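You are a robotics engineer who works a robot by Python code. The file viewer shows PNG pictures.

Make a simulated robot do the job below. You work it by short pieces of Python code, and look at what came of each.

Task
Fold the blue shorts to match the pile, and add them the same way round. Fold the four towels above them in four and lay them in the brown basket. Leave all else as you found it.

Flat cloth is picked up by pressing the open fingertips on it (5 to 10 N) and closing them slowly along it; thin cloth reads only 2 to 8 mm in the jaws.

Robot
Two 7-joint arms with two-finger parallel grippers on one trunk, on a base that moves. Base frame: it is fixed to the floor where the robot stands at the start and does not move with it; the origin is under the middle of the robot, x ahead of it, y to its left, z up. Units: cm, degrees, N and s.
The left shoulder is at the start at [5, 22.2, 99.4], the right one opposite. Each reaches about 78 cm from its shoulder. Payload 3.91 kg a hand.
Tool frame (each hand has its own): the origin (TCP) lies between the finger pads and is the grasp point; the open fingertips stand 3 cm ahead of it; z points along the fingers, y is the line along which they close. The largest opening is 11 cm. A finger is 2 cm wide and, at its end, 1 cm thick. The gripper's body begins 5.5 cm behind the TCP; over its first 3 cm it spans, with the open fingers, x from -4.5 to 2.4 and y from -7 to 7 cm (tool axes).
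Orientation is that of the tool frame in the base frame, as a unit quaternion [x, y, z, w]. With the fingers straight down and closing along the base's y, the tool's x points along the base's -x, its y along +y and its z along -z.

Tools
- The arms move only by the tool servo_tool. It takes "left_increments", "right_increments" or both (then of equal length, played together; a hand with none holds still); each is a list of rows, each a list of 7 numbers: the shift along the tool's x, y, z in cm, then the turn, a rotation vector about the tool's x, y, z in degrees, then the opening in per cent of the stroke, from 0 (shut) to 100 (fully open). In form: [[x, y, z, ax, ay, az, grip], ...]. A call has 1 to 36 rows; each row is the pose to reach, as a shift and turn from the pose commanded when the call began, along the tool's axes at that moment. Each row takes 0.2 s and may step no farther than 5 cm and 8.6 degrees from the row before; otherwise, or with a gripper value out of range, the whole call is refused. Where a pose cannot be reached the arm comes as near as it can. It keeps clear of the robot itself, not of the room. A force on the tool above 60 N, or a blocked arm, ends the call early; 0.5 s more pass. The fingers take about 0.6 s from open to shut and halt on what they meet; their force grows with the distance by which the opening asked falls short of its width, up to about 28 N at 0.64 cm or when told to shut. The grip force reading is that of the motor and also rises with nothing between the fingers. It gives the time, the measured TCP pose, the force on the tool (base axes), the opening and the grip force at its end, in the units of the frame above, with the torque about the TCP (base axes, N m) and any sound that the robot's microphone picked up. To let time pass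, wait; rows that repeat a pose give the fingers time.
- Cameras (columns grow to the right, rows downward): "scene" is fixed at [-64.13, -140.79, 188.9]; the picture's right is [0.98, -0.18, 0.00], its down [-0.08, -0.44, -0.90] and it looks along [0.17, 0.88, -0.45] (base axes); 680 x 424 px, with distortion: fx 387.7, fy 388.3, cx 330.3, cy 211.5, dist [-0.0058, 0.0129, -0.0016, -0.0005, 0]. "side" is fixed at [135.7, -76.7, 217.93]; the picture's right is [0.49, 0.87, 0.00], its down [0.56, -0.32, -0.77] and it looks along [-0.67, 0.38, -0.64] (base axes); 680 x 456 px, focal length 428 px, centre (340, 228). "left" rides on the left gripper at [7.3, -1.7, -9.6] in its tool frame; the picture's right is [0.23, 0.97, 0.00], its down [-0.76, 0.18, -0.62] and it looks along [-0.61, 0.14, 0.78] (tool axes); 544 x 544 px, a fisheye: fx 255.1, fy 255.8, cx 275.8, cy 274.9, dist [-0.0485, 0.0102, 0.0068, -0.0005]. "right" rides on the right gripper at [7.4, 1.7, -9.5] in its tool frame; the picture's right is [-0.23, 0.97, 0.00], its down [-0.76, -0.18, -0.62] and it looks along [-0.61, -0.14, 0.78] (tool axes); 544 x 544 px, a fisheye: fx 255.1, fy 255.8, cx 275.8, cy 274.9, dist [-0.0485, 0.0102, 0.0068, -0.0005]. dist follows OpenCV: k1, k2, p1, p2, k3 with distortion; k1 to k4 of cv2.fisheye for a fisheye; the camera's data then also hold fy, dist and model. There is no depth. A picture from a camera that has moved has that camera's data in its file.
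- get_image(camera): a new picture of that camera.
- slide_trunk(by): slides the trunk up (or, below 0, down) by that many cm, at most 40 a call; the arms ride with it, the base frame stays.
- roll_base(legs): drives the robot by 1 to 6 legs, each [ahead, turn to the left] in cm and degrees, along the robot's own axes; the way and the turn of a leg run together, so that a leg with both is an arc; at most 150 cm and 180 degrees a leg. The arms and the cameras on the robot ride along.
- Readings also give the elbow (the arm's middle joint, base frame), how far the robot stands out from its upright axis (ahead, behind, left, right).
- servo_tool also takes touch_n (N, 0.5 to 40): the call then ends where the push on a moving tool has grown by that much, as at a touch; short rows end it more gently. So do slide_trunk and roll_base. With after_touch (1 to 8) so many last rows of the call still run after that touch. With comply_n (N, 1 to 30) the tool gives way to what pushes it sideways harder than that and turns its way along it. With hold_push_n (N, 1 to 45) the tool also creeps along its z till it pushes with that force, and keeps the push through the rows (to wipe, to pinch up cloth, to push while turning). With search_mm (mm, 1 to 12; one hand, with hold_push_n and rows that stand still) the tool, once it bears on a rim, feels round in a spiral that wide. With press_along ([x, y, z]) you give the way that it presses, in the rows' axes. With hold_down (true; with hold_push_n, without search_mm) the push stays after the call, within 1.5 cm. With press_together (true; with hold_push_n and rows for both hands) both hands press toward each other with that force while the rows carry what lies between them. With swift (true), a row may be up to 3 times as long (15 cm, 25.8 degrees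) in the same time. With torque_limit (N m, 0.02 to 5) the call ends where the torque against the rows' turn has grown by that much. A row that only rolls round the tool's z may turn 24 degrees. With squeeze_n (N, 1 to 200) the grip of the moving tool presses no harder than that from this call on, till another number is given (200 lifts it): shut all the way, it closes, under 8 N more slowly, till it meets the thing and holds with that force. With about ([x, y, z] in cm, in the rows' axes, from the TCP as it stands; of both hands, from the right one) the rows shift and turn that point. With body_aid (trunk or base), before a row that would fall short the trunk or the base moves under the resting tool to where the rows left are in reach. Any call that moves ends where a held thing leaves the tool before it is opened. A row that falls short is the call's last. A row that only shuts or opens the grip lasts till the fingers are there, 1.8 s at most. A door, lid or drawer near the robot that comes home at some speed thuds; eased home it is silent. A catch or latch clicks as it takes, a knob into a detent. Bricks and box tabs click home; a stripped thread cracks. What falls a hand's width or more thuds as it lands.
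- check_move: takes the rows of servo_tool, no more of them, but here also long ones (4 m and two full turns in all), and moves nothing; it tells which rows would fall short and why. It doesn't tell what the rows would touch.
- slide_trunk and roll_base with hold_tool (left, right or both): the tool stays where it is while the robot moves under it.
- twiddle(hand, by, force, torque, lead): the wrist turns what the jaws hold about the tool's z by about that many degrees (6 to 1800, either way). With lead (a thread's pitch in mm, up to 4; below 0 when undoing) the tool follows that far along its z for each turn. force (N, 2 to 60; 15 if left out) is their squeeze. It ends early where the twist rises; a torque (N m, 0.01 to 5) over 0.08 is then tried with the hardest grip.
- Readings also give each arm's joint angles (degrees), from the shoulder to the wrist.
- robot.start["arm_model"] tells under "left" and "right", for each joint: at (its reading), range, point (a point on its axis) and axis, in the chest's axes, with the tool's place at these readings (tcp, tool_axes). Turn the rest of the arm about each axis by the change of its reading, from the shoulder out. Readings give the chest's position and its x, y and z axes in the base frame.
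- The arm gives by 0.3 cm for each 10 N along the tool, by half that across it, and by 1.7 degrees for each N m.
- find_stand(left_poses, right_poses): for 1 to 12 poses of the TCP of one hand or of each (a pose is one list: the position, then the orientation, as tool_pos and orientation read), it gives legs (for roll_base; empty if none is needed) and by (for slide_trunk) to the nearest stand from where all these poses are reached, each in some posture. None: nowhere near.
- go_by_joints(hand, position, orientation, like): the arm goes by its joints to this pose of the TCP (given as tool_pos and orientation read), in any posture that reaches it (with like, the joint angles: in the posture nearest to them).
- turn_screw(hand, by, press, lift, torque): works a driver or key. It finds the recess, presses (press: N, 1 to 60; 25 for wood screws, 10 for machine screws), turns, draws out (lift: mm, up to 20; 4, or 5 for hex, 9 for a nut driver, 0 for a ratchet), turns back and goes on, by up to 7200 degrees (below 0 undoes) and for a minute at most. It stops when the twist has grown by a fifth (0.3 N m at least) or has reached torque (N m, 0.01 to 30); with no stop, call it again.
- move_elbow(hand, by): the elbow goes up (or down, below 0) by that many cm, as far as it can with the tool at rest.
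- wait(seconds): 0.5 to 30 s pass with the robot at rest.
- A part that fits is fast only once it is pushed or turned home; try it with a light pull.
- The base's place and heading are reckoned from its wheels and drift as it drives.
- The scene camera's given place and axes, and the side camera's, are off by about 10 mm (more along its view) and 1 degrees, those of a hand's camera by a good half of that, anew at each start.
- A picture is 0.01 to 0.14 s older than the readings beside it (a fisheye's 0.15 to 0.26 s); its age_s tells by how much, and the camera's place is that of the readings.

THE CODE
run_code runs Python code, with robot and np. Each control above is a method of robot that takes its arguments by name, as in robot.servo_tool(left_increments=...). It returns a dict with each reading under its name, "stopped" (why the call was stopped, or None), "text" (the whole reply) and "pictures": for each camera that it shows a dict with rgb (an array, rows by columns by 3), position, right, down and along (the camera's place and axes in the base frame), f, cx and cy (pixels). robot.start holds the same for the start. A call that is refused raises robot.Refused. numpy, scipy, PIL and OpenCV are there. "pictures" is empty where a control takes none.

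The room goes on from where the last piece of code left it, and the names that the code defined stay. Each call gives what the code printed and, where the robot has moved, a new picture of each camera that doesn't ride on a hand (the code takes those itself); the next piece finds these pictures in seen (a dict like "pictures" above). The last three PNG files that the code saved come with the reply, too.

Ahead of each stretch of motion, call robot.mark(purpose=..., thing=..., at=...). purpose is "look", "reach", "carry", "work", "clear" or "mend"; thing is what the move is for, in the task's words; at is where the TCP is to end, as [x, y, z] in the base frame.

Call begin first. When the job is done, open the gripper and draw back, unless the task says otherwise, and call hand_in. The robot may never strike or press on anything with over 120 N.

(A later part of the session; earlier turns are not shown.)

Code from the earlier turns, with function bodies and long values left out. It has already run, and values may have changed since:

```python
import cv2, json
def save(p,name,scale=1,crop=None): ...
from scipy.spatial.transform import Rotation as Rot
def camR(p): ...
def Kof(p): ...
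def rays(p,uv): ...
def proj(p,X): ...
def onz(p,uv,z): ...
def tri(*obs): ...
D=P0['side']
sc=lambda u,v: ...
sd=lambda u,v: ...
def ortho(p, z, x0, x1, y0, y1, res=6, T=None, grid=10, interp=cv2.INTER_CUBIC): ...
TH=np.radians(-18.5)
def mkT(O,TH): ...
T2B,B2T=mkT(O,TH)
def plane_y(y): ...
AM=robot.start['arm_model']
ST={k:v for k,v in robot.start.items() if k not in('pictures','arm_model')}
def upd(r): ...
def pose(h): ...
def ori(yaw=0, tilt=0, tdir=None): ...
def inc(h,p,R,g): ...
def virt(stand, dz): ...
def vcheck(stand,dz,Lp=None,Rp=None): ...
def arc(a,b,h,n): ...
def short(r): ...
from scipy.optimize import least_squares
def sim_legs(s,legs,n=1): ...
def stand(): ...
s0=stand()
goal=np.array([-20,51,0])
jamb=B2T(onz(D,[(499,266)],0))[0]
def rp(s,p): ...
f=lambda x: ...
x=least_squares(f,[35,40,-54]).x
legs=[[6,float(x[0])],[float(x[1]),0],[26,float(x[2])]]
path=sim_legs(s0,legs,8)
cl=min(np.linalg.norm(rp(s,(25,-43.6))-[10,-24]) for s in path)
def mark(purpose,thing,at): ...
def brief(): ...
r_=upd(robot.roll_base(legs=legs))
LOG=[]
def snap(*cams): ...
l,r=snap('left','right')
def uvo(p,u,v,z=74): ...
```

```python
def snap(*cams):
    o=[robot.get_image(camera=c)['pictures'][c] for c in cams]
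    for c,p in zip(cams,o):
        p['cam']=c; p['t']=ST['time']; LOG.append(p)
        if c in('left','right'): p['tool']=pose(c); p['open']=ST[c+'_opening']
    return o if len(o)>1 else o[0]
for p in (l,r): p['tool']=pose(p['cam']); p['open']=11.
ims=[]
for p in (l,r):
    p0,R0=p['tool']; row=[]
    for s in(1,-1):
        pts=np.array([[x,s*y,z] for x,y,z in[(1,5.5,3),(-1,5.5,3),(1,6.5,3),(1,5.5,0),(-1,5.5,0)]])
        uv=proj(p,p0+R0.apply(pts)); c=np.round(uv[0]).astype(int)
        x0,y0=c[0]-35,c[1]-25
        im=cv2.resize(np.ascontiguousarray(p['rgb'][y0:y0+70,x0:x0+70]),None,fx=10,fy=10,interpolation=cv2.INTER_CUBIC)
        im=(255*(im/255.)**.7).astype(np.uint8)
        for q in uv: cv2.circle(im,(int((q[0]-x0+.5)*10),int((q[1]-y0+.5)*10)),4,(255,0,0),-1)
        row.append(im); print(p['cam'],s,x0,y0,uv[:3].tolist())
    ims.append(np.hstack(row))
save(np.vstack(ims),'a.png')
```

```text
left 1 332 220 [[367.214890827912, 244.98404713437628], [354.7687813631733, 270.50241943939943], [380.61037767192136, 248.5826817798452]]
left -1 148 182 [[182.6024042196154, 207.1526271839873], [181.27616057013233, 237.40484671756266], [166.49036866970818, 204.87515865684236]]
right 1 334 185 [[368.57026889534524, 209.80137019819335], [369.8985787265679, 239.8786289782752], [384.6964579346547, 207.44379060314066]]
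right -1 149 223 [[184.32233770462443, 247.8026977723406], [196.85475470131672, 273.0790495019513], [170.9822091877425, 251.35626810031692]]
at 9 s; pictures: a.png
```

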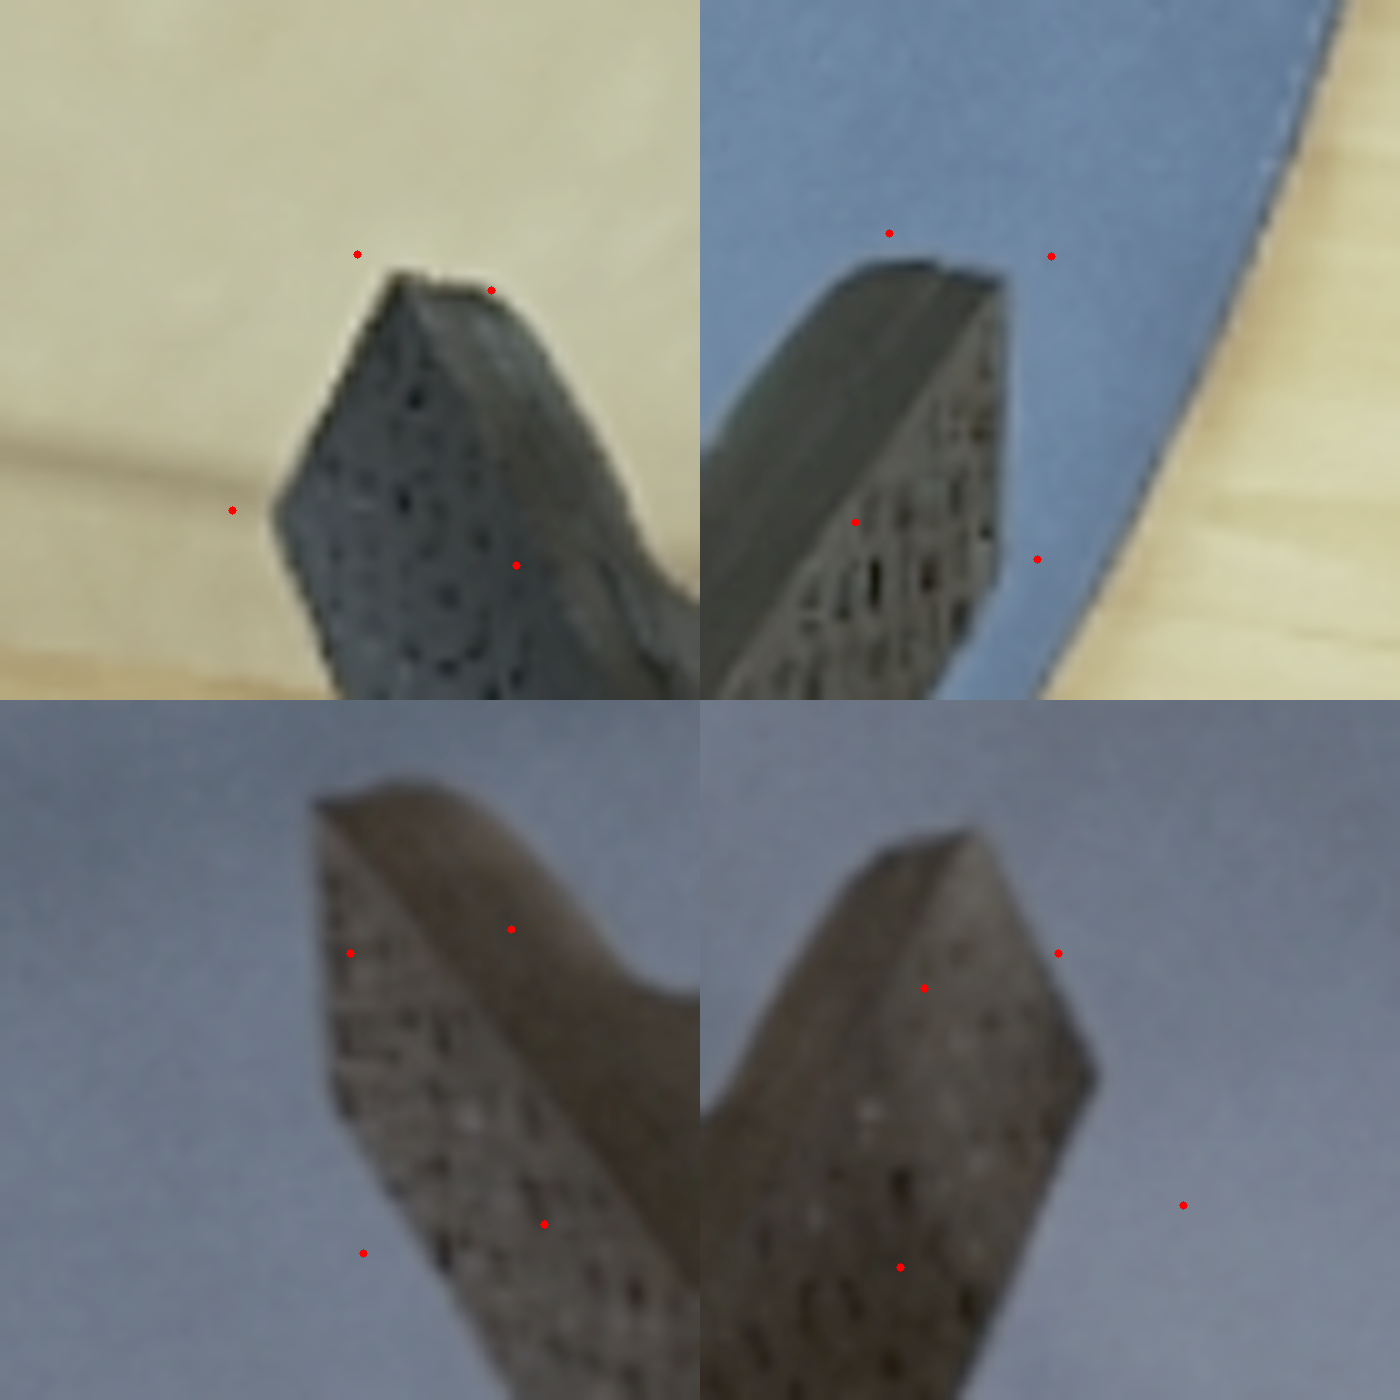

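```python
CAL={'left':np.zeros(6),'right':np.zeros(6)}
def cal(p,c=None):
    if p.get('cam') not in CAL: return p
    c=CAL[p['cam']] if c is None else c
    q=dict(p); R0=p['tool'][1]
    dR=Rot.from_rotvec(R0.apply(np.radians(c[3:])))
    q['position']=p['position']+R0.apply(c[:3])
    for k in('right','down','along'): q[k]=dR.apply(p[k])
    q['cam']=None
    return q
l0,r0=l,r
TIP={'left':[((1,5.5,3),(371.0,246.7)),((-1,5.5,3),(358.8,270.7)),((1,-5.5,3),(178.2,209.2)),((-1,-5.5,3),(177.5,239.3))],
     'right':[((1,5.5,3),(364.7,194.7)),((-1,5.5,3),(366.5,223.3)),((1,-5.5,3),(176.3,234.9)),((-1,-5.5,3),(188.8,260.3))]}
raw=lambda X,Y:(543.5-X/1.6,543.5-Y/1.6)
SCR=[(raw(*a),raw(b[0]-870.4,b[1])) for a,b in zip([(164,266),(245,260),(572,287),(702,321),(326,102)],[(1039,386),(1175,354),(1501,314),(1578,312),(1322,159)])]
TRACK=[] # (list of (pic,uv), z-group or None)
for a,b,g in [((21.1,31.0),(20.2,33.9),0),((21.0,62.3),(20.2,64.2),0),((33.4,69.8),(33.0,73.4),None),((31.9,67.5),(31.5,70.7),None),((41.2,81.0),(40.7,84.8),None),((10.6,70.7),(10.5,74.8),None)]:
    TRACK.append(([(l0,uvo(l0,*a)),(r0,uvo(r0,*b))],g))
LINES=[]
def calib(zt=None):
    def res(x):
        C={'left':x[:6],'right':x[6:12]}; out=[x[:3]/.5,x[3:6]/.55,x[6:9]/.5,x[9:12]/.55,[x[13]/.1,x[14]/.1]]
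        if zt is not None: out.append([(x[12]-zt)/.05])
        for p in(l0,r0):
            q=cal(p,C[p['cam']]); p0,R0=p['tool']
            for X,uv in TIP[p['cam']]:
                X=np.array(X,float); X[0]*=1+x[13]; X[1]+=np.sign(X[1])*x[14]
                out.append((proj(q,p0+R0.apply(X))[0]-uv)/.7)
        def intool(p):
            q=cal(p,C[p['cam']]); p0,R0=p['tool']; q['position']=R0.inv().apply(q['position']-p0)
            for k in('right','down','along'): q[k]=R0.inv().apply(q[k])
            return q
        a,b=intool(l0),intool(r0)
        for ua,ub in SCR:
            X,_=tri((a,ua),(b,ub)); out+= [(proj(a,X)[0]-ua)/1.,(proj(b,X)[0]-ub)/1.]
        for obs,g in TRACK:
            o=[(cal(p,C[p['cam']]),uv) for p,uv in obs]; X,_=tri(*o)
            out+=[(proj(q,X)[0]-uv)/1. for q,uv in o]
            if g==0: out.append([(X[2]-x[12])/.15])
        return np.concatenate(out)
    s=least_squares(res,np.r_[CAL['left'],CAL['right'],76,0,0]); CAL['left']=s.x[:6]; CAL['right']=s.x[6:12]
    print('cal',s.x,'rms',np.sqrt(np.mean(s.fun**2)),'max',np.abs(s.fun).max()); return s
s=calib()
save(np.vstack([ortho(cal(l),s.x[12],-5,62,-5,125,res=9,T=T2B,grid=5),ortho(cal(r),s.x[12],-5,62,-5,125,res=9,T=T2B,grid=5)]),'c.png')
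```

```text
cal [-0.08 -0.01  0.51 -0.43 -0.38  0.5  -0.94  0.13 -0.27 -0.16  0.11 -0.   76.21 -0.05  0.07] rms 0.4102247547294089 max 1.874934400900395
at 9 s; pictures: c.png
```

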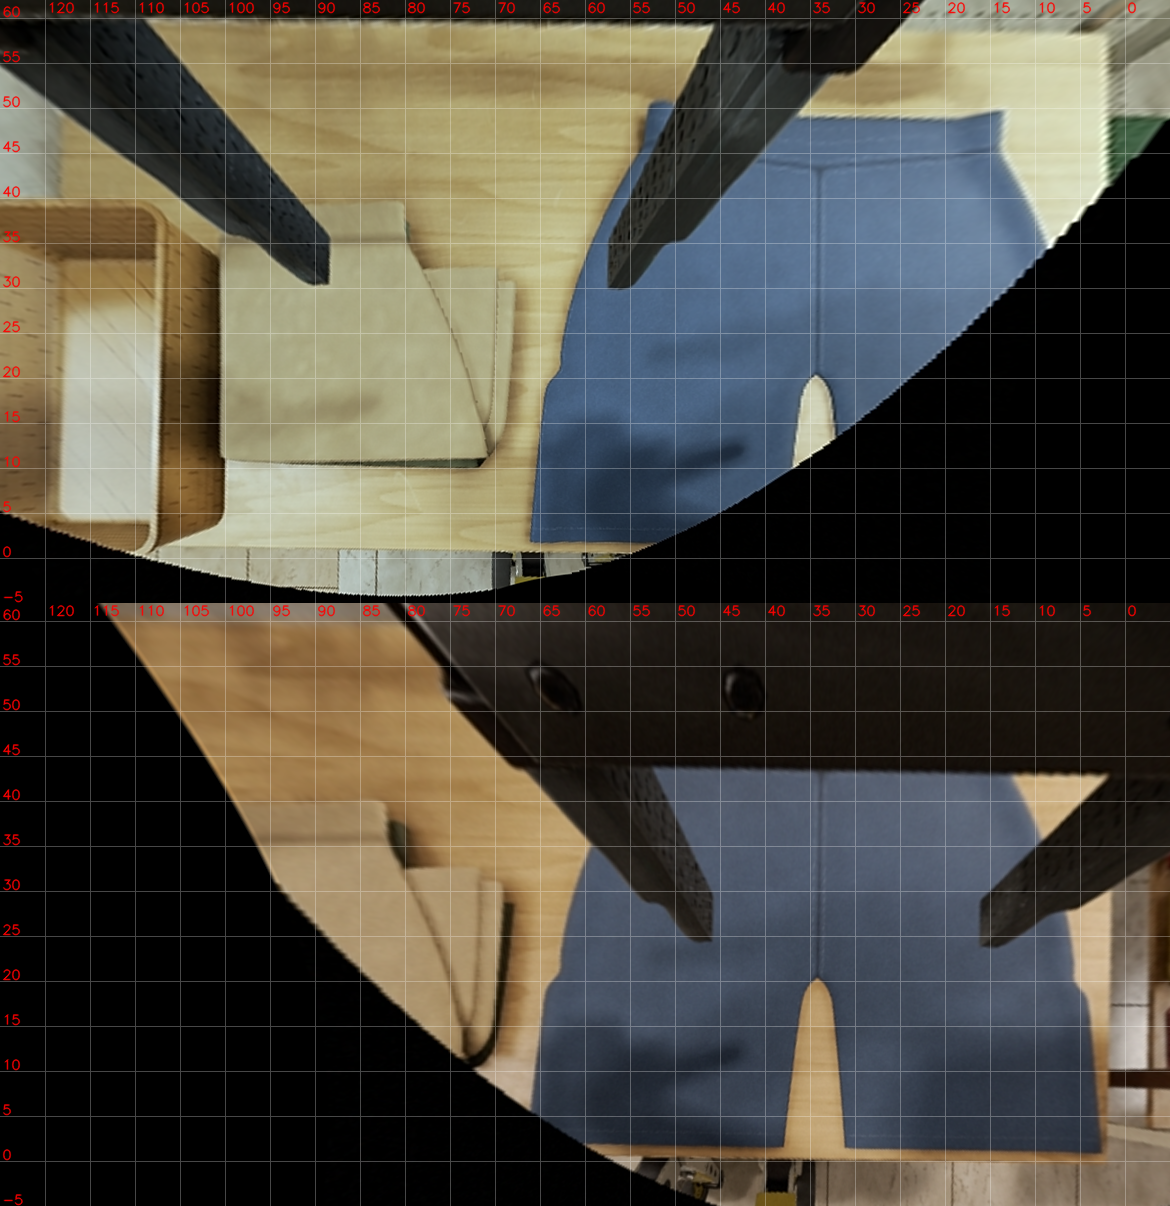

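```python
O=T2B([0.1,1.8,0]); TH=TH-np.radians(0.6); T2B,B2T=mkT(O,TH)
ZT=76.1
def RT(): return Rot.from_euler('z',TH)
def tpose(h): p,R=pose(h); return B2T(p),RT().inv()*R
def fk(h,q):
    m=AM[h]; R=np.eye(3); t=np.zeros(3); P=[];A=[]
    for i in range(7):
        a=np.array(m['axis'][i]);a=a/np.linalg.norm(a);c=np.array(m['point'][i])
        P.append(R@c+t);A.append(R@a)
        Ri=Rot.from_rotvec(a*np.radians(q[i]-m['at'][i])).as_matrix()
        t=R@(c-Ri@c)+t; R=R@Ri
    return R@np.array(m['tcp'])+t,Rot.from_matrix(R@np.array(m['tool_axes']).T),np.array(P),np.array(A)
def ikpath(h,poses,st=None,cz=None,q=None):
    st=stand() if st is None else st; cz=ST['chest position'][2] if cz is None else cz
    Rc=Rot.from_euler('z',st[2],degrees=True); c=np.array([st[0],st[1],cz])
    q=np.array(ST[h+'_joint angles'] if q is None else q,float); rg=np.array(AM[h]['range']); out=[]
    for w in poses:
        p=Rc.inv().apply(np.asarray(w[0])-c); R=Rc.inv()*w[1]
        for it in range(60):
            x,Rx,P,A=fk(h,q); e=np.r_[p-x,20*(R*Rx.inv()).as_rotvec()]
            if np.linalg.norm(e)<.03: break
            J=np.vstack([np.cross(A,x-P).T,20*A.T]); e*=min(1,2/np.linalg.norm(e))
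            W=np.ones(7)
            for _ in range(3):
                dq=np.degrees(W*(J.T@np.linalg.solve((J*W)@J.T+.5*np.eye(6),e)))
                bad=((q+dq<rg[:,0])|(q+dq>rg[:,1]))&(W>0)
                if not bad.any(): break
                W[bad]=0
            q=np.clip(q+dq,rg[:,0],rg[:,1])
        x,Rx,P,A=fk(h,q)
        out.append(dict(q=q.copy(),err=np.linalg.norm(p-x),elbow=Rc.apply(P[3])+c,wrist=Rc.apply(P[5])+c))
    return out
def showik(o,step=1):
    for w in o[::step]+([o[-1]] if (len(o)-1)%step else []): print(np.round(w['q']).astype(int),'err %.1f'%w['err'],'elbow',w['elbow'].round(),'wrist',w['wrist'].round())
from scipy.interpolate import PchipInterpolator,CubicSpline
def plan(W,start=None,v=3.5,w=7.,ease=True,nmin=2,smooth=True):
    # W: {hand:[(p,R,grip%),...]} equal lengths, table frame. Returns {hand: rows of (p,R,g)} on one flowing path
    H=list(W); K={}
    for h in H:
        s=start[h] if start else (*tpose(h),GR[h])
        K[h]=[s]+list(W[h])
    n=len(K[H[0]])
    seg=np.array([max(max(np.linalg.norm(np.asarray(K[h][i+1][0],float)-K[h][i][0])/v,np.degrees((K[h][i].__getitem__(1).inv()*K[h][i+1][1]).magnitude())/w,.3) for h in H) for i in range(n-1)])
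    s=np.r_[0,np.cumsum(seg)]; F={}
    for h in H:
        P=np.array([k[0] for k in K[h]],float); Q=np.array([k[1].as_quat() for k in K[h]]); G=np.array([k[2] for k in K[h]],float)
        for i in range(1,n):
            if Q[i]@Q[i-1]<0: Q[i]*=-1
        Y=np.c_[P,Q,G]
        F[h]=PchipInterpolator(s,Y) if smooth else (lambda t,Y=Y:np.stack([np.interp(t,s,Y[:,j]) for j in range(8)],-1))
    N=max(nmin,int(np.ceil(s[-1]))+(1 if ease else 0))
    while True:
        d=np.ones(N)
        if ease and N>=3: d[0]=.55; d[-1]=.45
        t=np.cumsum(d)/d.sum()*s[-1]; out={}; ok=True
        for h in H:
            Y=F[h](np.r_[0,t]); Rr=Rot.from_quat(Y[:,3:7])
            if np.linalg.norm(np.diff(Y[:,:3],axis=0),axis=1).max()>4.85 or np.degrees((Rr[:-1].inv()*Rr[1:]).magnitude()).max()>8.3: ok=False
            out[h]=[(Y[i,:3],Rr[i],float(np.clip(Y[i,7],0,100))) for i in range(1,N+1)]
        if ok: return out
        N+=1
GR={'left':100.,'right':100.}
def torows(h,rows): return [[float(a) for a in inc(h,T2B(p),RT()*R,g)] for p,R,g in rows]
def chk(PL):
    r_=robot.check_move(**{h+'_increments':torows(h,PL[h]) for h in PL})
    return 'ok' if not any('fall short' in k for k in r_) else r_['text']
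def run(PL,check=True,**kw):
    n=len(next(iter(PL.values())))
    for i in range(0,n,36):
        part={h:PL[h][i:i+36] for h in PL}
        if check:
            c=chk(part)
            if c!='ok': raise RuntimeError(c)
        r_=upd(robot.servo_tool(**{h+'_increments':torows(h,part[h]) for h in part},**kw))
        for h in part: GR[h]=part[h][-1][2]
        extra=[x for x in r_['text'].split('\n') if not x.startswith(('left_','right_','time','trunk travel','robot x','stands out','chest'))]
        if extra: print(extra)
        if r_['stopped']: print('STOPPED',r_['stopped']); break
    return r_
def tipz(R):  # height of TCP above lowest fingertip corner (jaws level)
    return -min(R.apply([x,0,3])[2] for x in(-.95,.95))
def lowtip(R):
    c=[R.apply([x,0,3]) for x in(-.95,.95)]
    return (c[0]+c[1])/2 if abs(c[0][2]-c[1][2])<.1 else min(c,key=lambda a:a[2])
def attip(u,v,z,R): return np.array([u,v,z])-lowtip(R)
def vplan(st,dz,PL):
    f=virt(st,dz); kw={}
    for h in PL: kw[h+'_increments']=[[float(a) for a in inc(h,*f(w[0],w[1]),50)] for w in PL[h]]
    r_=robot.check_move(**kw)
    return 'ok' if not any('fall short' in k for k in r_) else r_['text']
print(stand()); print(fk('left',ST['left_joint angles'])[0])
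save(np.vstack([ortho(cal(l),ZT,-3,55,-5,72,res=12,T=T2B,grid=5),ortho(cal(r),ZT,-3,45,-5,72,res=12,T=T2B,grid=5)]),'c.png')
RL=ori(0,30); RN=ori(0,12,180)
def ell(a,b,h,t): a=np.array(a,float);b=np.array(b,float); t=np.radians(t); return a+(b-a)*(1-np.cos(t))/2+[0,0,h*np.sin(t)]
fa,fb=attip(42,51.5,ZT,RL),attip(42,13,ZT,RL); na,nb=attip(4,60.5,ZT,RN),attip(4,4,ZT,RN)
P1={'left':[(fa+[0,0,8],RL,40)]+[(ell(fa,fb,16,t),RL,0) for t in(0,20,40,60,75)],'right':[(na+[0,0,8],RN,40)]+[(ell(na,nb,22,t),RN,0) for t in(0,20,40,60,75)]}
print(chk(P1)); 
for h in P1: showik(ikpath(h,P1[h]))
```

```text
[-20.53  50.25  -0.5 ]
[39.83 18.77 -8.61]
left hand would fall short: row 6 (row 6: joint 2 at its end (1 is at the shoulder); short by 1.4 cm and 0.0 degrees; no clear posture reaches the last pose from here; it does with the base 10.0 cm ahead and 0.0 to the left and the trunk moved by 15.0; it does with the tool turned by [-10.0, -28.0, 0.0] degrees about the base axes; with body_aid the robot looks for a place from which the rows are in reach)
[  90    7 -102   64   68  -64   65] err 0.0 elbow [ 14.  74. 109.] wrist [ 32.  52. 104.]
[  82    4 -106   57   63  -57   67] err 0.0 elbow [ 14.  72. 105.] wrist [32. 51. 96.]
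[  87    4 -103   60   66  -62   66] err 0.0 elbow [ 14.  73. 107.] wrist [ 32.  50. 101.]
[  91   -1 -100   55   70  -67   64] err 0.0 elbow [ 14.  70. 110.] wrist [ 32.  47. 106.]
[ 93 -12 -98  41  73 -70  59] err 0.0 elbow [ 13.  64. 111.] wrist [ 32.  42. 109.]
[ 93 -21 -94  30  72 -70  56] err 0.9 elbow [ 12.  60. 111.] wrist [ 31.  38. 111.]
[ 89  -5 -96 101 -80  81 -75] err 0.0 elbow [ 14.  32. 109.] wrist [  8.  60. 106.]
[  82   -6 -105   97  -88   74  -77] err 0.0 elbow [ 13.  33. 105.] wrist [ 8. 60. 98.]
[ 89  -2 -97 105 -81  80 -75] err 0.0 elbow [ 14.  31. 109.] wrist [  8.  59. 105.]
[ 96   8 -89 115 -73  85 -74] err 0.0 elbow [ 14.  26. 112.] wrist [  8.  54. 112.]
[100  23 -83 125 -64  91 -77] err 0.0 elbow [ 12.  18. 115.] wrist [  8.  46. 117.]
[101  38 -79 131 -59  96 -83] err 0.0 elbow [  8.  11. 115.] wrist [  8.  40. 119.]
at 9 s; pictures: scene, side, c.png
```

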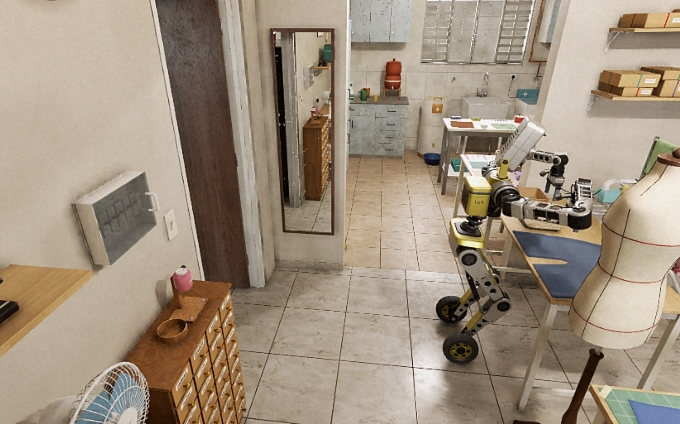

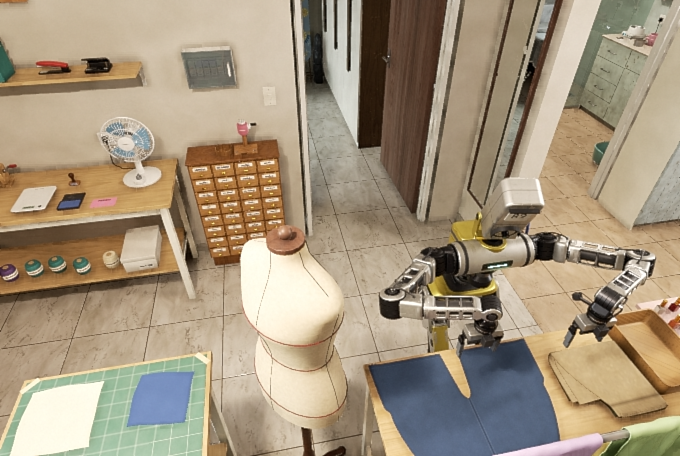

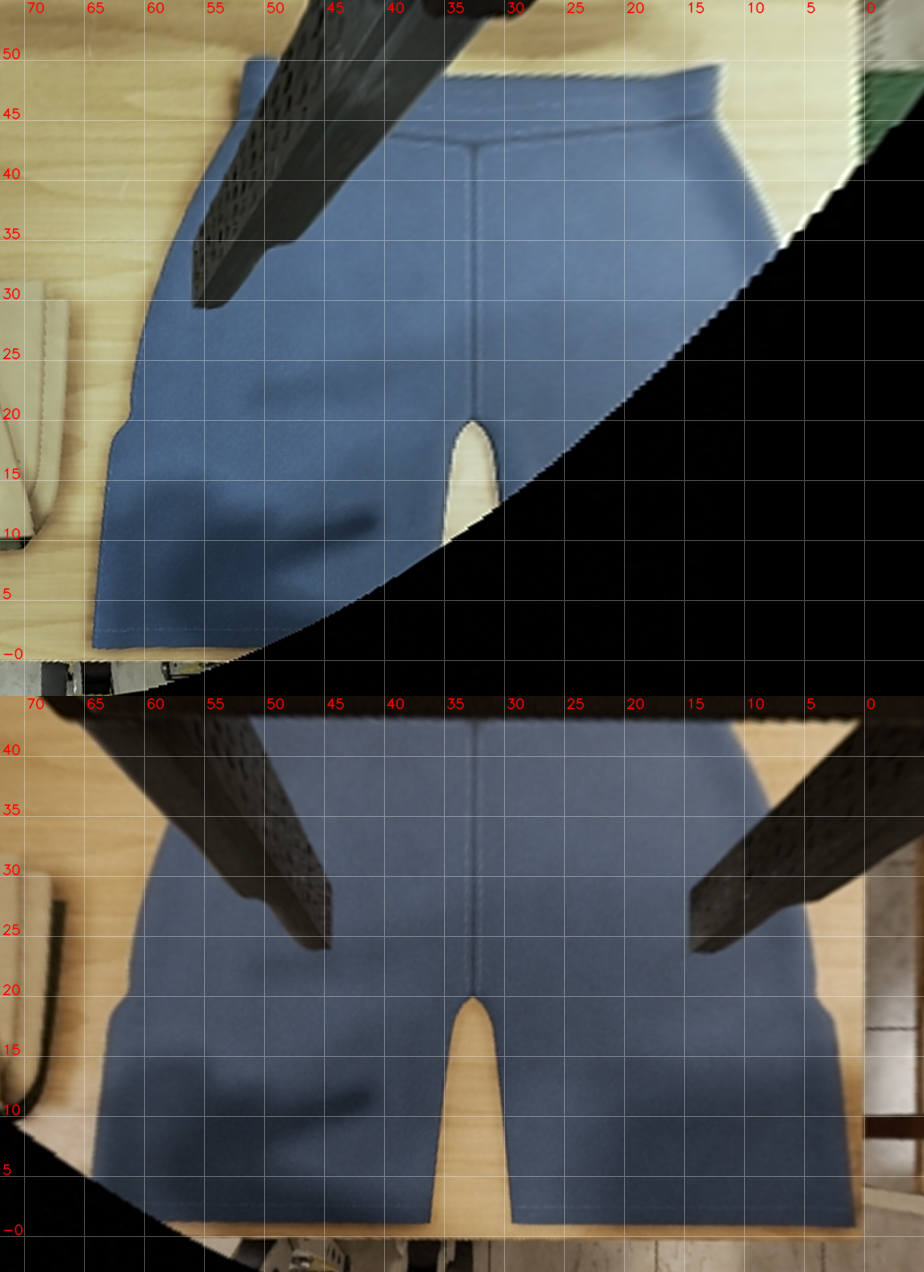

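```python
s0=stand()
RL=ori(0,33); RN=ori(0,12,180)
fa,fb=attip(42,51.5,ZT,RL),attip(42,13,ZT,RL); na,nb=attip(4,60.5,ZT,RN),attip(4,4,ZT,RN)
for tf,tn,leg in [(68,78,[3,-48]),(68,78,[0,-50])]:
    P1={'left':[(fa+[0,0,8],RL,40)]+[(ell(fa,fb,16,t),RL,0) for t in np.linspace(0,tf,5)],'right':[(na+[0,0,8],RN,40)]+[(ell(na,nb,22,t),RN,0) for t in np.linspace(0,tn,5)]}
    print(chk(P1)); q={h:ikpath(h,P1[h])[-1]['q'] for h in P1}
    for st in sim_legs(s0,[leg],4):
        for h in q:
            o=ikpath(h,P1[h][-1:],st,q=q[h]); q[h]=o[-1]['q']; print(h,st,end=' '); showik(o)
    RL2=ori(-20,33,-45); RN2=ori(-15,0)
    P2={'left':[P1['left'][-1]]+[(ell(fa,attip(42,13,ZT,RL2),16,t),RL2,0) for t in (100,130,160,180)],'right':[P1['right'][-1]]+[(ell(na,nb,22,t),RN2,0) for t in (100,130,160,180)]}
    print(vplan(st,0,P2))
    for h in P2: showik(ikpath(h,P2[h],st,q=q[h]))
```

```text
ok
left [-19.79  50.17 -12.5 ] [  97    7 -100   65   68  -75   76] err 0.0 elbow [ 19.  66. 112.] wrist [ 31.  39. 110.]
right [-19.79  50.17 -12.5 ] [101  28 -79 124 -61  98 -92] err 0.0 elbow [  4.  10. 115.] wrist [  8.  38. 119.]
left [-19.08  49.93 -24.5 ] [  99   27 -102   84   66  -79   86] err 0.0 elbow [ 24.  67. 113.] wrist [ 31.  39. 110.]
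right [-19.08  49.93 -24.5 ] [ 101   15  -80  116  -63   99 -100] err 0.0 elbow [  0.  11. 115.] wrist [  8.  38. 119.]
left [-18.43  49.55 -36.5 ] [ 102   47 -105  100   64  -83   93] err 0.0 elbow [ 28.  68. 113.] wrist [ 31.  39. 110.]
right [-18.43  49.55 -36.5 ] [ 101    3  -80  108  -64  101 -108] err 0.0 elbow [ -4.  12. 116.] wrist [  8.  38. 119.]
left [-17.88  49.05 -48.5 ] [ 105   68 -107  114   61  -88   96] err 0.0 elbow [ 31.  68. 112.] wrist [ 31.  39. 110.]
right [-17.88  49.05 -48.5 ] [ 102   -9  -80  100  -66  102 -116] err 0.0 elbow [ -7.  14. 116.] wrist [  8.  38. 119.]
ok
[ 105   68 -107  114   61  -88   96] err 0.0 elbow [ 31.  68. 112.] wrist [ 31.  39. 110.]
[ 102   62 -103  103   70  -64   75] err 0.0 elbow [ 31.  65. 112.] wrist [ 34.  37. 111.]
[  96   45 -103   86   69  -59   78] err 0.0 elbow [ 32.  56. 111.] wrist [ 34.  28. 107.]
[  88   32 -104   70   67  -52   78] err 0.0 elbow [ 30.  50. 108.] wrist [ 34.  22. 100.]
[  82   27 -105   61   65  -46   78] err 0.0 elbow [ 29.  48. 105.] wrist [34. 21. 95.]
[ 102   -9  -80  100  -66  102 -116] err 0.0 elbow [ -7.  14. 116.] wrist [  8.  38. 119.]
[ 101   12  -80  111  -75   98 -113] err 0.0 elbow [-15.   6. 116.] wrist [  4.  27. 120.]
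[  95   28  -85  104  -84   96 -136] err 0.0 elbow [-22.   2. 112.] wrist [  4.  14. 115.]
[  85   33  -91   94  -94   87 -153] err 0.0 elbow [-25.   2. 107.] wrist [  4.   6. 106.]
[  78   32  -94   87  -99   79 -157] err 0.0 elbow [-25.   2. 104.] wrist [ 4.  4. 98.]
ok
left [-20.53  50.25 -13.  ] [  96    6 -100   63   68  -74   75] err 0.0 elbow [ 19.  65. 112.] wrist [ 31.  39. 110.]
right [-20.53  50.25 -13.  ] [101  27 -79 122 -61  99 -94] err 0.0 elbow [  3.  10. 115.] wrist [  8.  38. 119.]
left [-20.53  50.25 -25.5 ] [  99   27 -102   81   66  -78   84] err 0.0 elbow [ 23.  67. 113.] wrist [ 31.  39. 110.]
right [-20.53  50.25 -25.5 ] [ 101   13  -80  112  -64  100 -103] err 0.0 elbow [ -2.  11. 115.] wrist [  8.  38. 119.]
left [-20.53  50.25 -38.  ] [ 101   47 -105   96   64  -82   90] err 0.0 elbow [ 27.  68. 113.] wrist [ 31.  39. 110.]
right [-20.53  50.25 -38.  ] [ 101    0  -80  102  -66  102 -113] err 0.0 elbow [ -6.  13. 115.] wrist [  8.  38. 119.]
left [-20.53  50.25 -50.5 ] [ 105   69 -107  108   61  -86   92] err 0.0 elbow [ 29.  68. 112.] wrist [ 31.  39. 110.]
right [-20.53  50.25 -50.5 ] [ 102  -12  -80   92  -68  103 -123] err 0.0 elbow [-10.  16. 116.] wrist [  8.  38. 119.]
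ok
[ 105   69 -107  108   61  -86   92] err 0.0 elbow [ 29.  68. 112.] wrist [ 31.  39. 110.]
[ 102   63 -102   97   72  -62   70] err 0.0 elbow [ 29.  65. 112.] wrist [ 34.  37. 111.]
[  96   46 -103   80   72  -58   73] err 0.0 elbow [ 29.  56. 111.] wrist [ 34.  28. 107.]
[  87   32 -104   62   71  -50   71] err 0.0 elbow [ 27.  50. 108.] wrist [ 34.  22. 100.]
[  81   27 -104   53   70  -44   70] err 0.0 elbow [ 26.  47. 105.] wrist [34. 21. 95.]
[ 102  -12  -80   92  -68  103 -123] err 0.0 elbow [-10.  16. 116.] wrist [  8.  38. 119.]
[ 101    8  -81  102  -77   98 -120] err 0.0 elbow [-18.   8. 115.] wrist [  4.  27. 120.]
[  95   21  -85   95  -85   96 -142] err 0.0 elbow [-23.   5. 112.] wrist [  4.  14. 115.]
[  86   25  -91   83  -93   87 -158] err 0.0 elbow [-25.   4. 107.] wrist [  4.   6. 106.]
[  79   23  -94   75  -98   79 -162] err 0.0 elbow [-25.   5. 104.] wrist [ 4.  4. 98.]
at 9 s; pictures: scene, side
```

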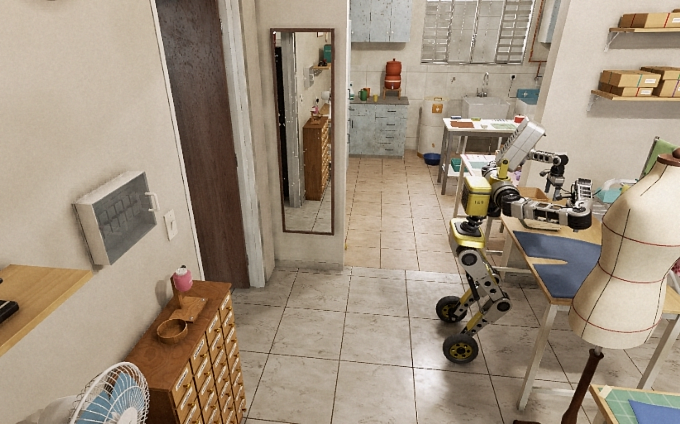

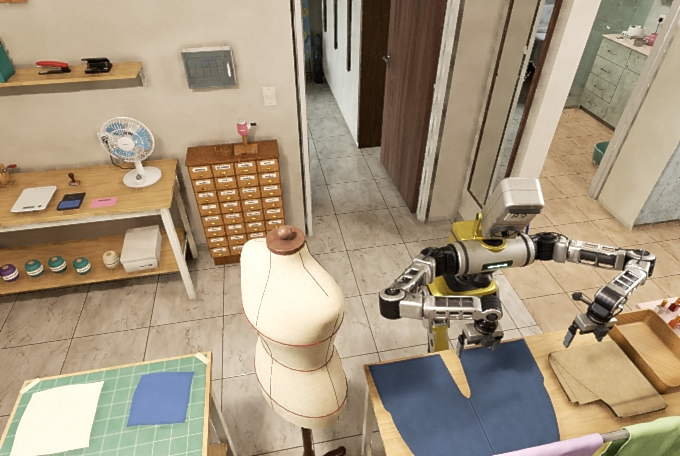

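```python
mark('reach','blue shorts',fa)
PL=plan({'left':[([28,62,97],RL,50)],'right':[([10,47,95],ori(0,6,180),60)]})
print(len(PL['left'])); run(PL); brief()
l,r=snap('left','right')
def fe(*ps,s=1.6,name='a.png'): save(np.hstack([p['rgb'][::-1,::-1] for p in ps]),name,s)
fe(l,r)
def front(p,u,z0=70,z1=150,v0=-20,v1=100,res=9):
    return ortho(cal(p),0,z0,z1,v0,v1,res=res,T=lambda P:T2B(np.stack([np.full(len(P),float(u)),P[:,1],P[:,0]],1)),grid=5)
save(front(l,60),'b.png')
```

```text
6
["left joints allow a turn about the tool's z of: [260.0, -120.0]", "right joints allow a turn about the tool's z of: [310.0, -90.0]"]
L tcp [28.08 61.98 97.  ] F [-0.8, 0.7, -1.3] open 5.51 gf 0.0 elbow [  8.6   89.25 114.6 ] q [103.3, 38.4, -98.0, 114.3, 67.3, -78.9, 79.6]
R tcp [ 9.96 47.02 94.99] F [0.5, -0.2, -1.4] open 6.6 gf 0.1 elbow [ 11.96  18.14 113.8 ] q [99.1, 22.8, -89.6, 117.2, -74.7, 89.2, -86.0]
t 10.6 stand [-20.51  50.25  -0.5 ] chest z 109.26 stopped None
at 11 s; pictures: scene, side, a.png, b.png
```

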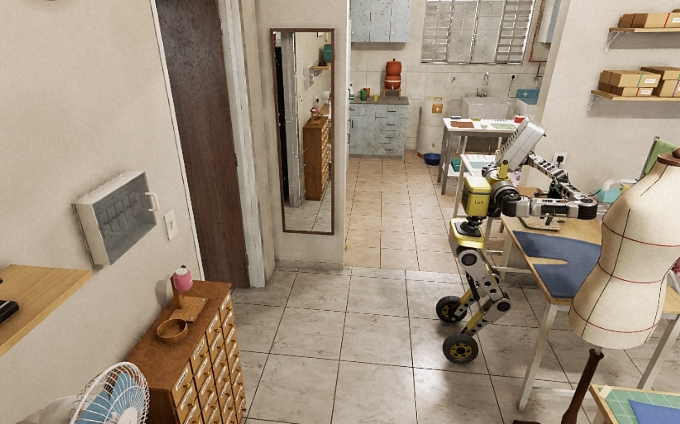

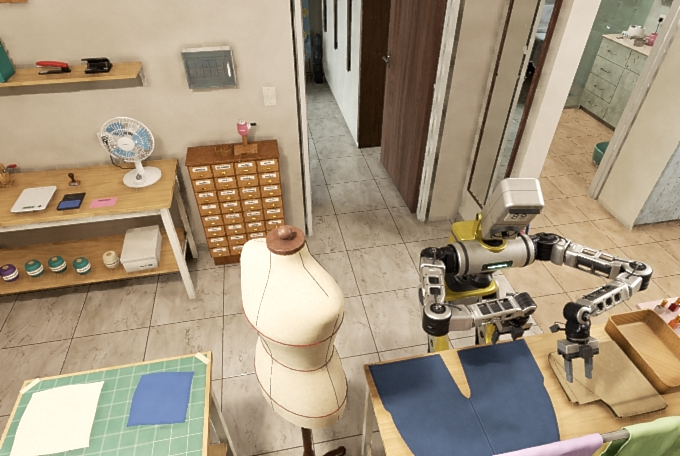

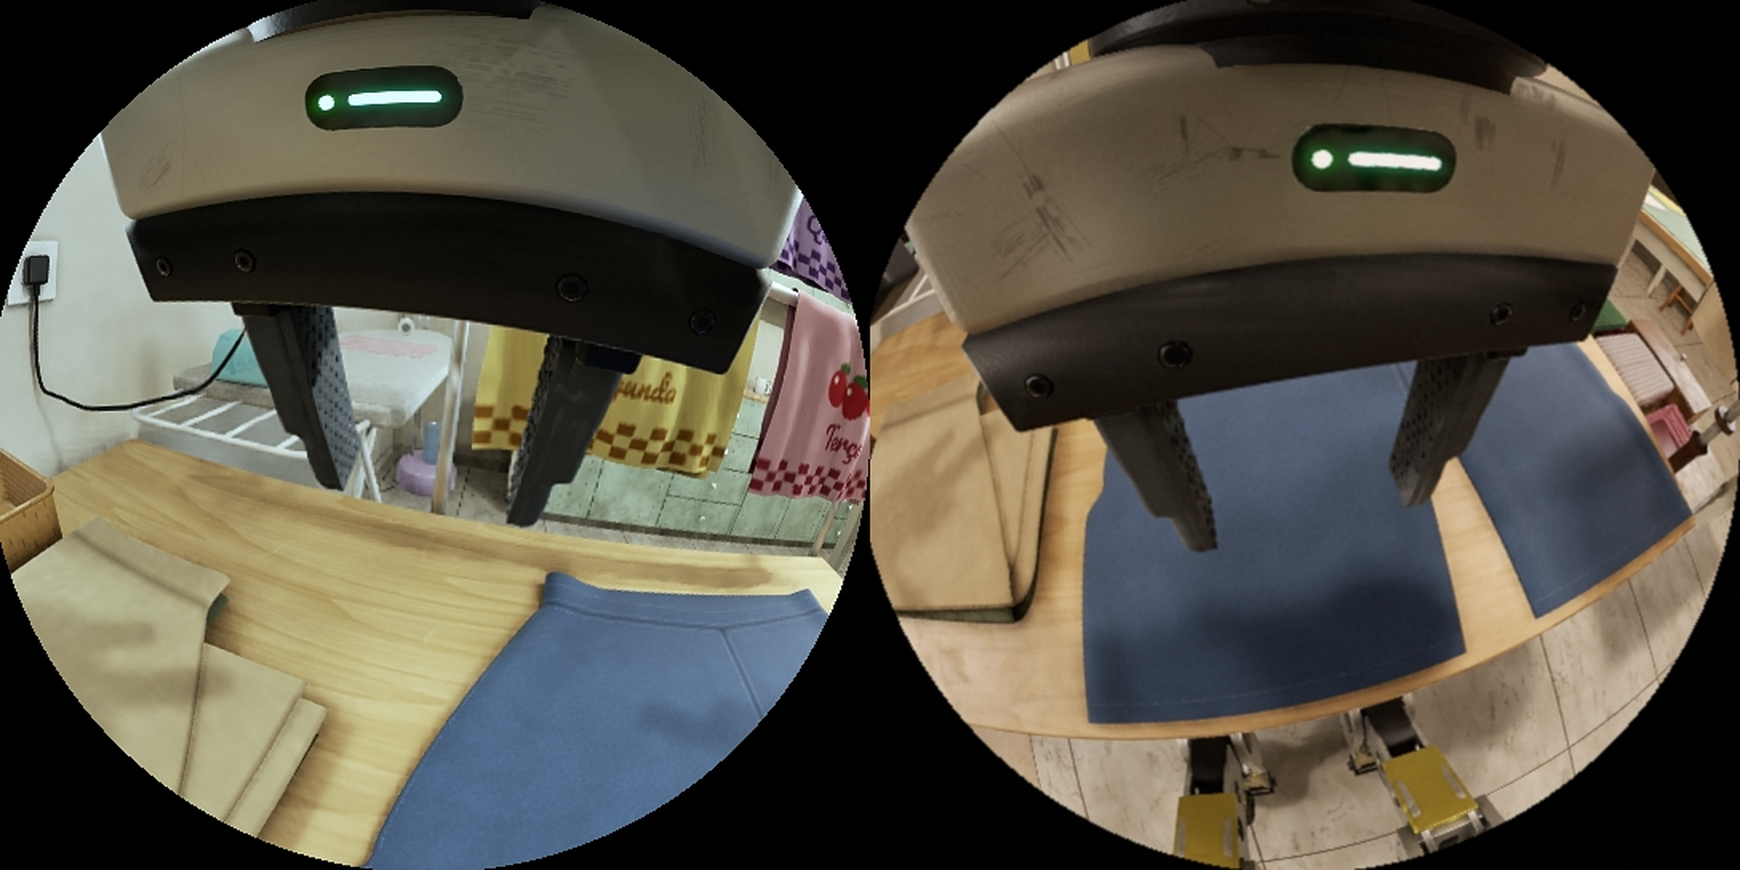

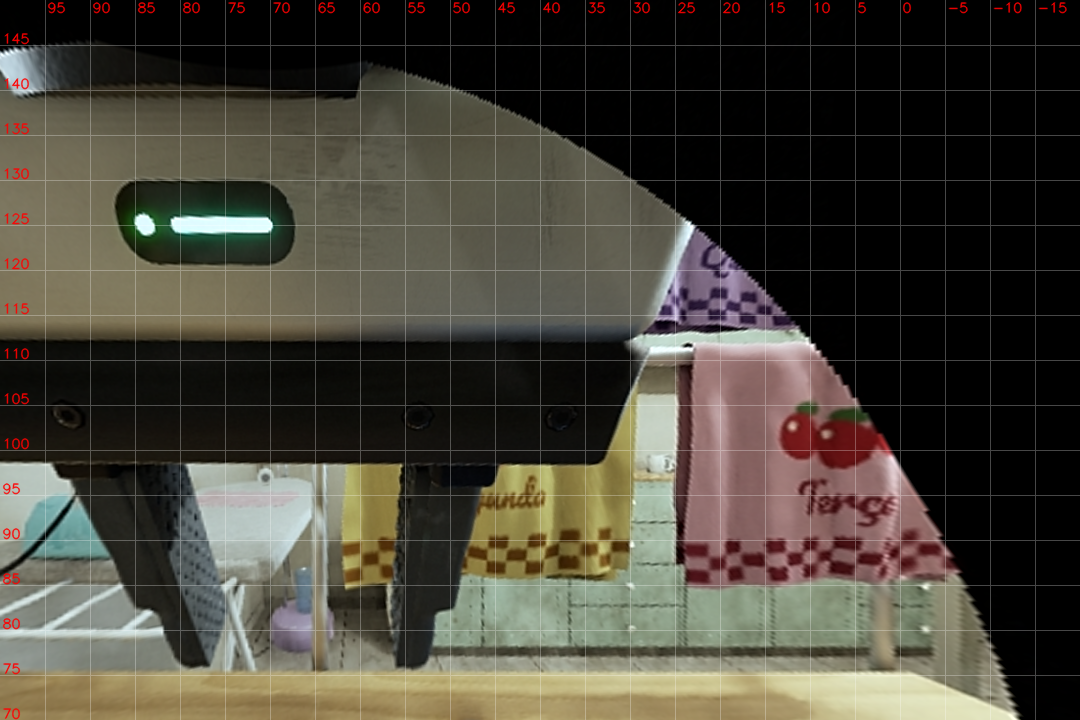

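```python
ph1=(l,r)
G0=46
fa=attip(42,50.7,ZT,RL); na=attip(3.8,60.5,ZT,RN)
mark('reach','blue shorts',fa)
PL=plan({'left':[(fa+[-1,1,7],RL,G0),(fa+[0,0,1.5],RL,G0)],'right':[(na+[.5,-1,7],RN,G0),(na+[0,0,1.5],RN,G0)]})
print(len(PL['left'])); run(PL); brief()
l,r=snap('left','right'); fe(l,r)
def tips(h,im,x1,y1,res):
    p,R=tpose(h); o=ST[h+'_opening']/2
    for s in(1,-1):
        c=np.array([p+R.apply([x,s*y,3]) for x,y in[(1,o),(-1,o),(-1,o+1),(1,o+1)]])
        cv2.polylines(im,[np.int32(np.c_[(y1-c[:,1])*res,(x1-c[:,0])*res])],True,(255,0,0),1)
def near_view(p,u,v,z=None,w=14,res=24):
    im=ortho(cal(p),ZT if z is None else z,u-w,u+w,v-w,v+w,res=res,T=T2B,grid=2); tips(p['cam'],im,u+w,v+w,res); return im
save(np.hstack([near_view(l,42,51),near_view(r,6,60)]),'b.png')
```

```text
9
["left joints allow a turn about the tool's z of: [250.0, -120.0]", "right joints allow a turn about the tool's z of: [250.0, -90.0]"]
L tcp [41.18 50.64 80.62] F [-0.4, 0.1, 0.9] open 5.2 gf 0.0 elbow [ 13.95  72.59 104.8 ] q [82.1, 4.3, -104.2, 59.7, 58.0, -58.2, 70.6]
R tcp [ 3.48 60.45 80.69] F [0.1, 0.1, 0.3] open 5.2 gf 0.0 elbow [ 13.37  33.02 105.7 ] q [83.8, -6.2, -104.2, 98.8, -86.5, 74.6, -76.5]
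t 12.7 stand [-20.51  50.25  -0.5 ] chest z 109.39 stopped None
at 13 s; pictures: scene, side, a.png, b.png
```

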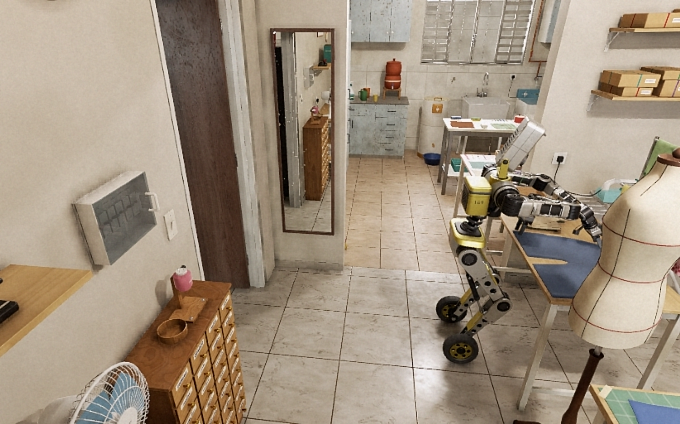

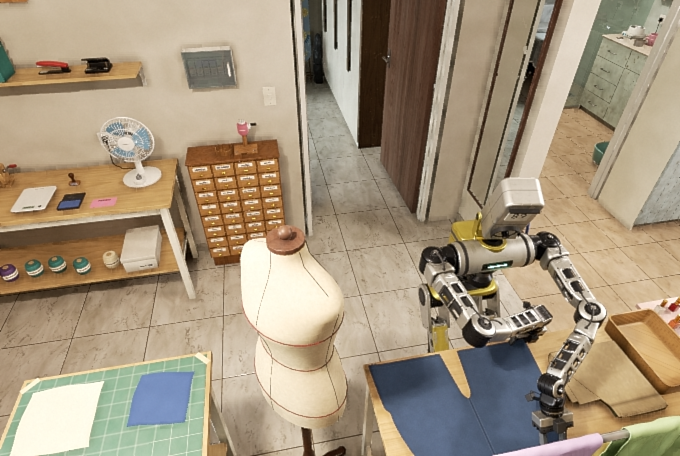

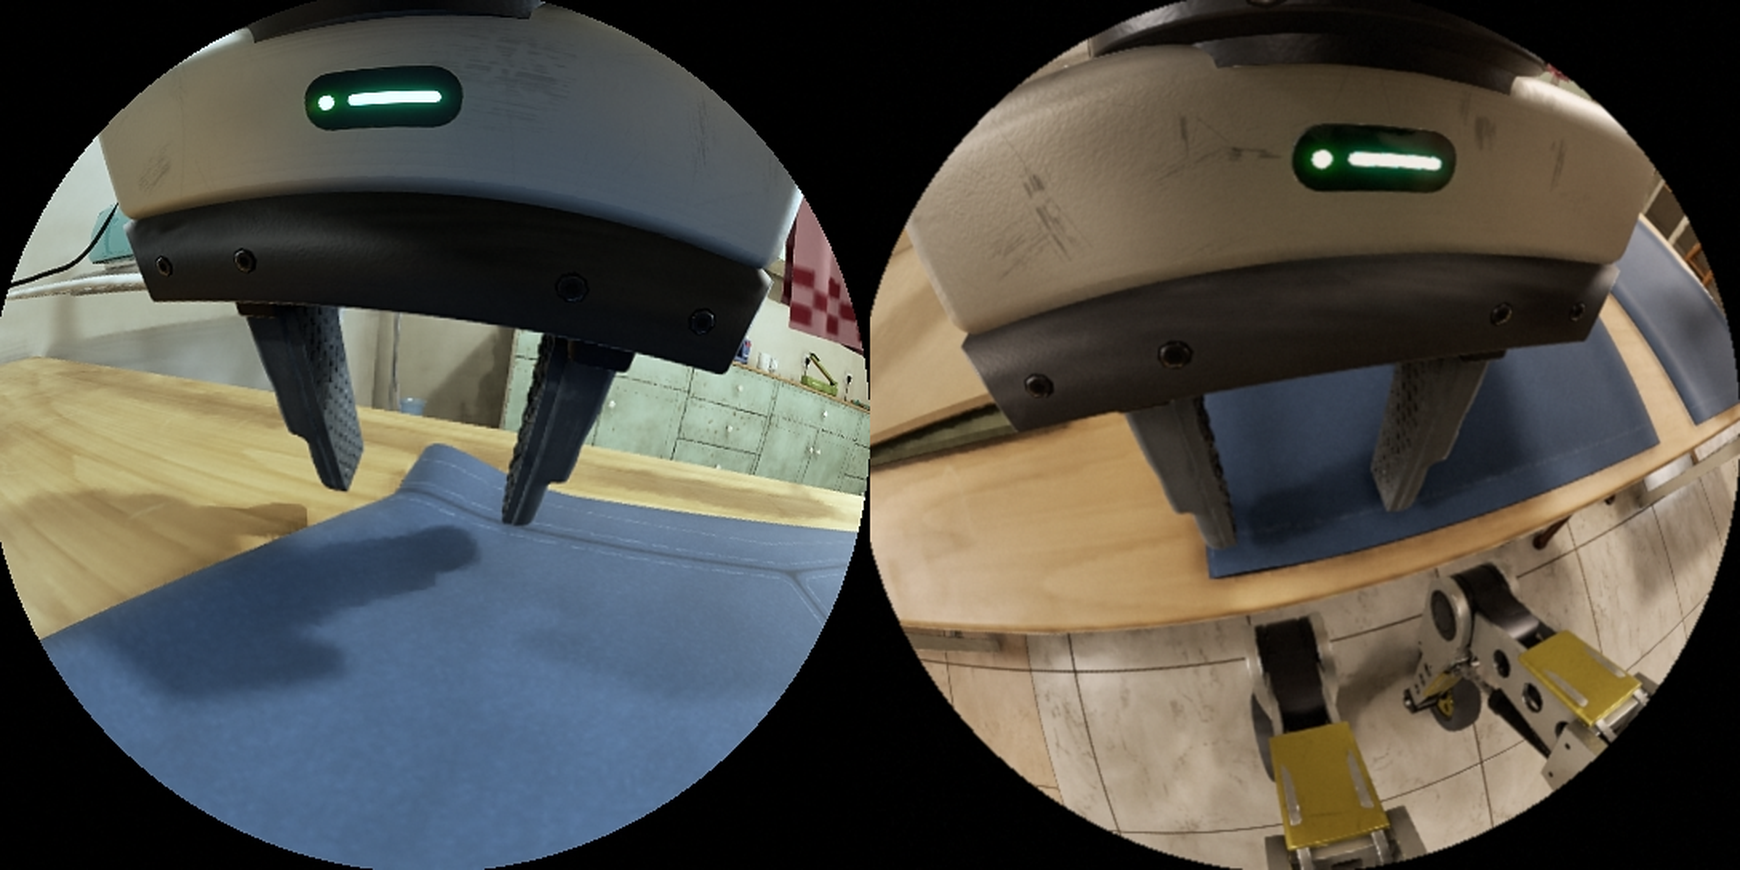

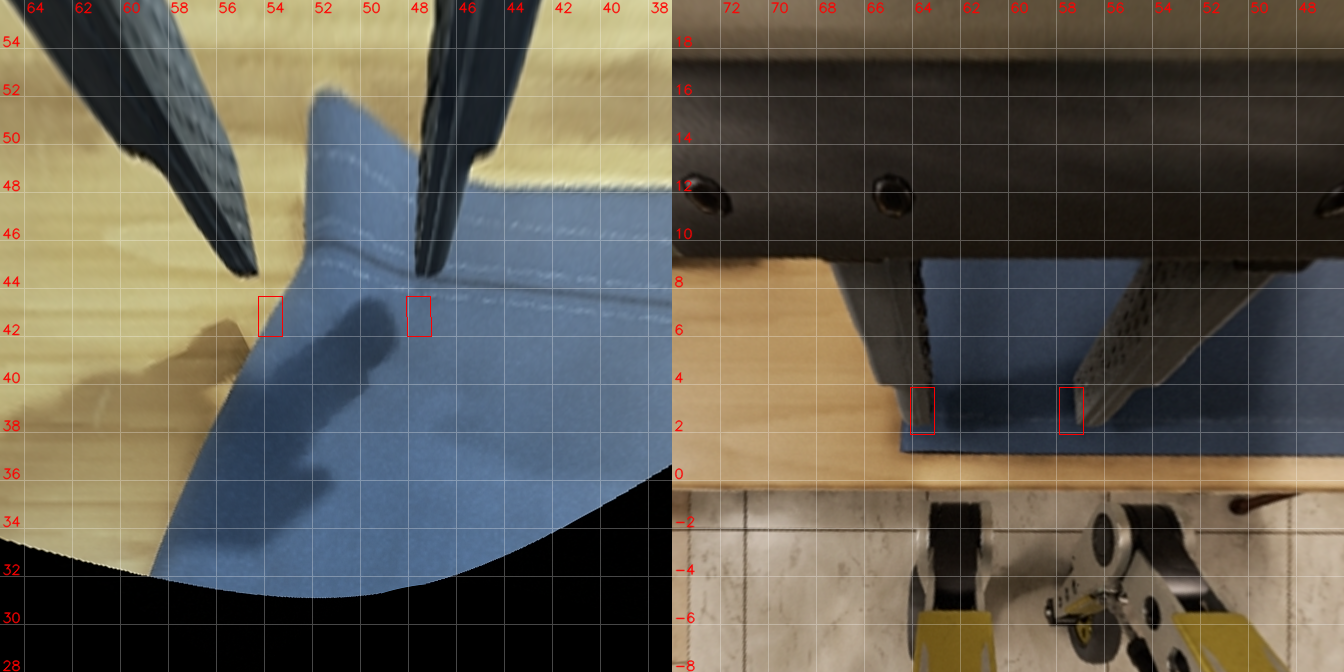

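```python
def press(hs,n=7,rows=7,shift=None):
    PL={}
    for h in hs:
        p,R=tpose(h); d=np.zeros(3) if shift is None else np.array([*shift[h],0])
        PL[h]=[(p+d*min(1,(i+1)/2),R,GR[h]) for i in range(rows)]
    pa=tpose(hs[0])[1].inv().apply([0,0,-1])
    return run(PL,check=False,hold_push_n=n,press_along=[float(a) for a in pa])
def close(hs,n=7,steps=8,drift=None):
    PL={}
    for h in hs:
        p,R=tpose(h); d=np.zeros(3) if drift is None else np.array([*drift[h],0]); g=GR[h]
        PL[h]=[(p+d*min(1,(i+1)/steps),R,max(0,g*(1-(i+1)/steps))) for i in range(steps+2)]
    pa=tpose(hs[0])[1].inv().apply([0,0,-1])
    return run(PL,check=False,hold_push_n=n,press_along=[float(a) for a in pa])
mark('work','blue shorts',na)
r_=press(['right'],shift={'right':(0.3,0)}); brief()
p,R=tpose('right'); print('tip z',(p+lowtip(R))[2])
```

```text
["right joints allow a turn about the tool's z of: [250.0, -90.0]"]
L tcp [41.14 50.64 80.68] F [-0.4, 0.0, 0.9] open 5.2 gf 0.0 elbow [ 13.95  72.59 104.8 ] q [82.1, 4.4, -104.2, 59.8, 58.0, -58.2, 70.6]
R tcp [ 3.82 60.52 79.34] F [0.5, 1.4, 10.2] open 4.99 gf 0.0 elbow [ 13.24  33.08 105.  ] q [82.4, -6.5, -105.6, 97.2, -87.7, 73.6, -77.7]
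t 14.6 stand [-20.51  50.25  -0.5 ] chest z 109.4 stopped None
tip z 76.2093558470293
at 15 s; pictures: scene, side
```

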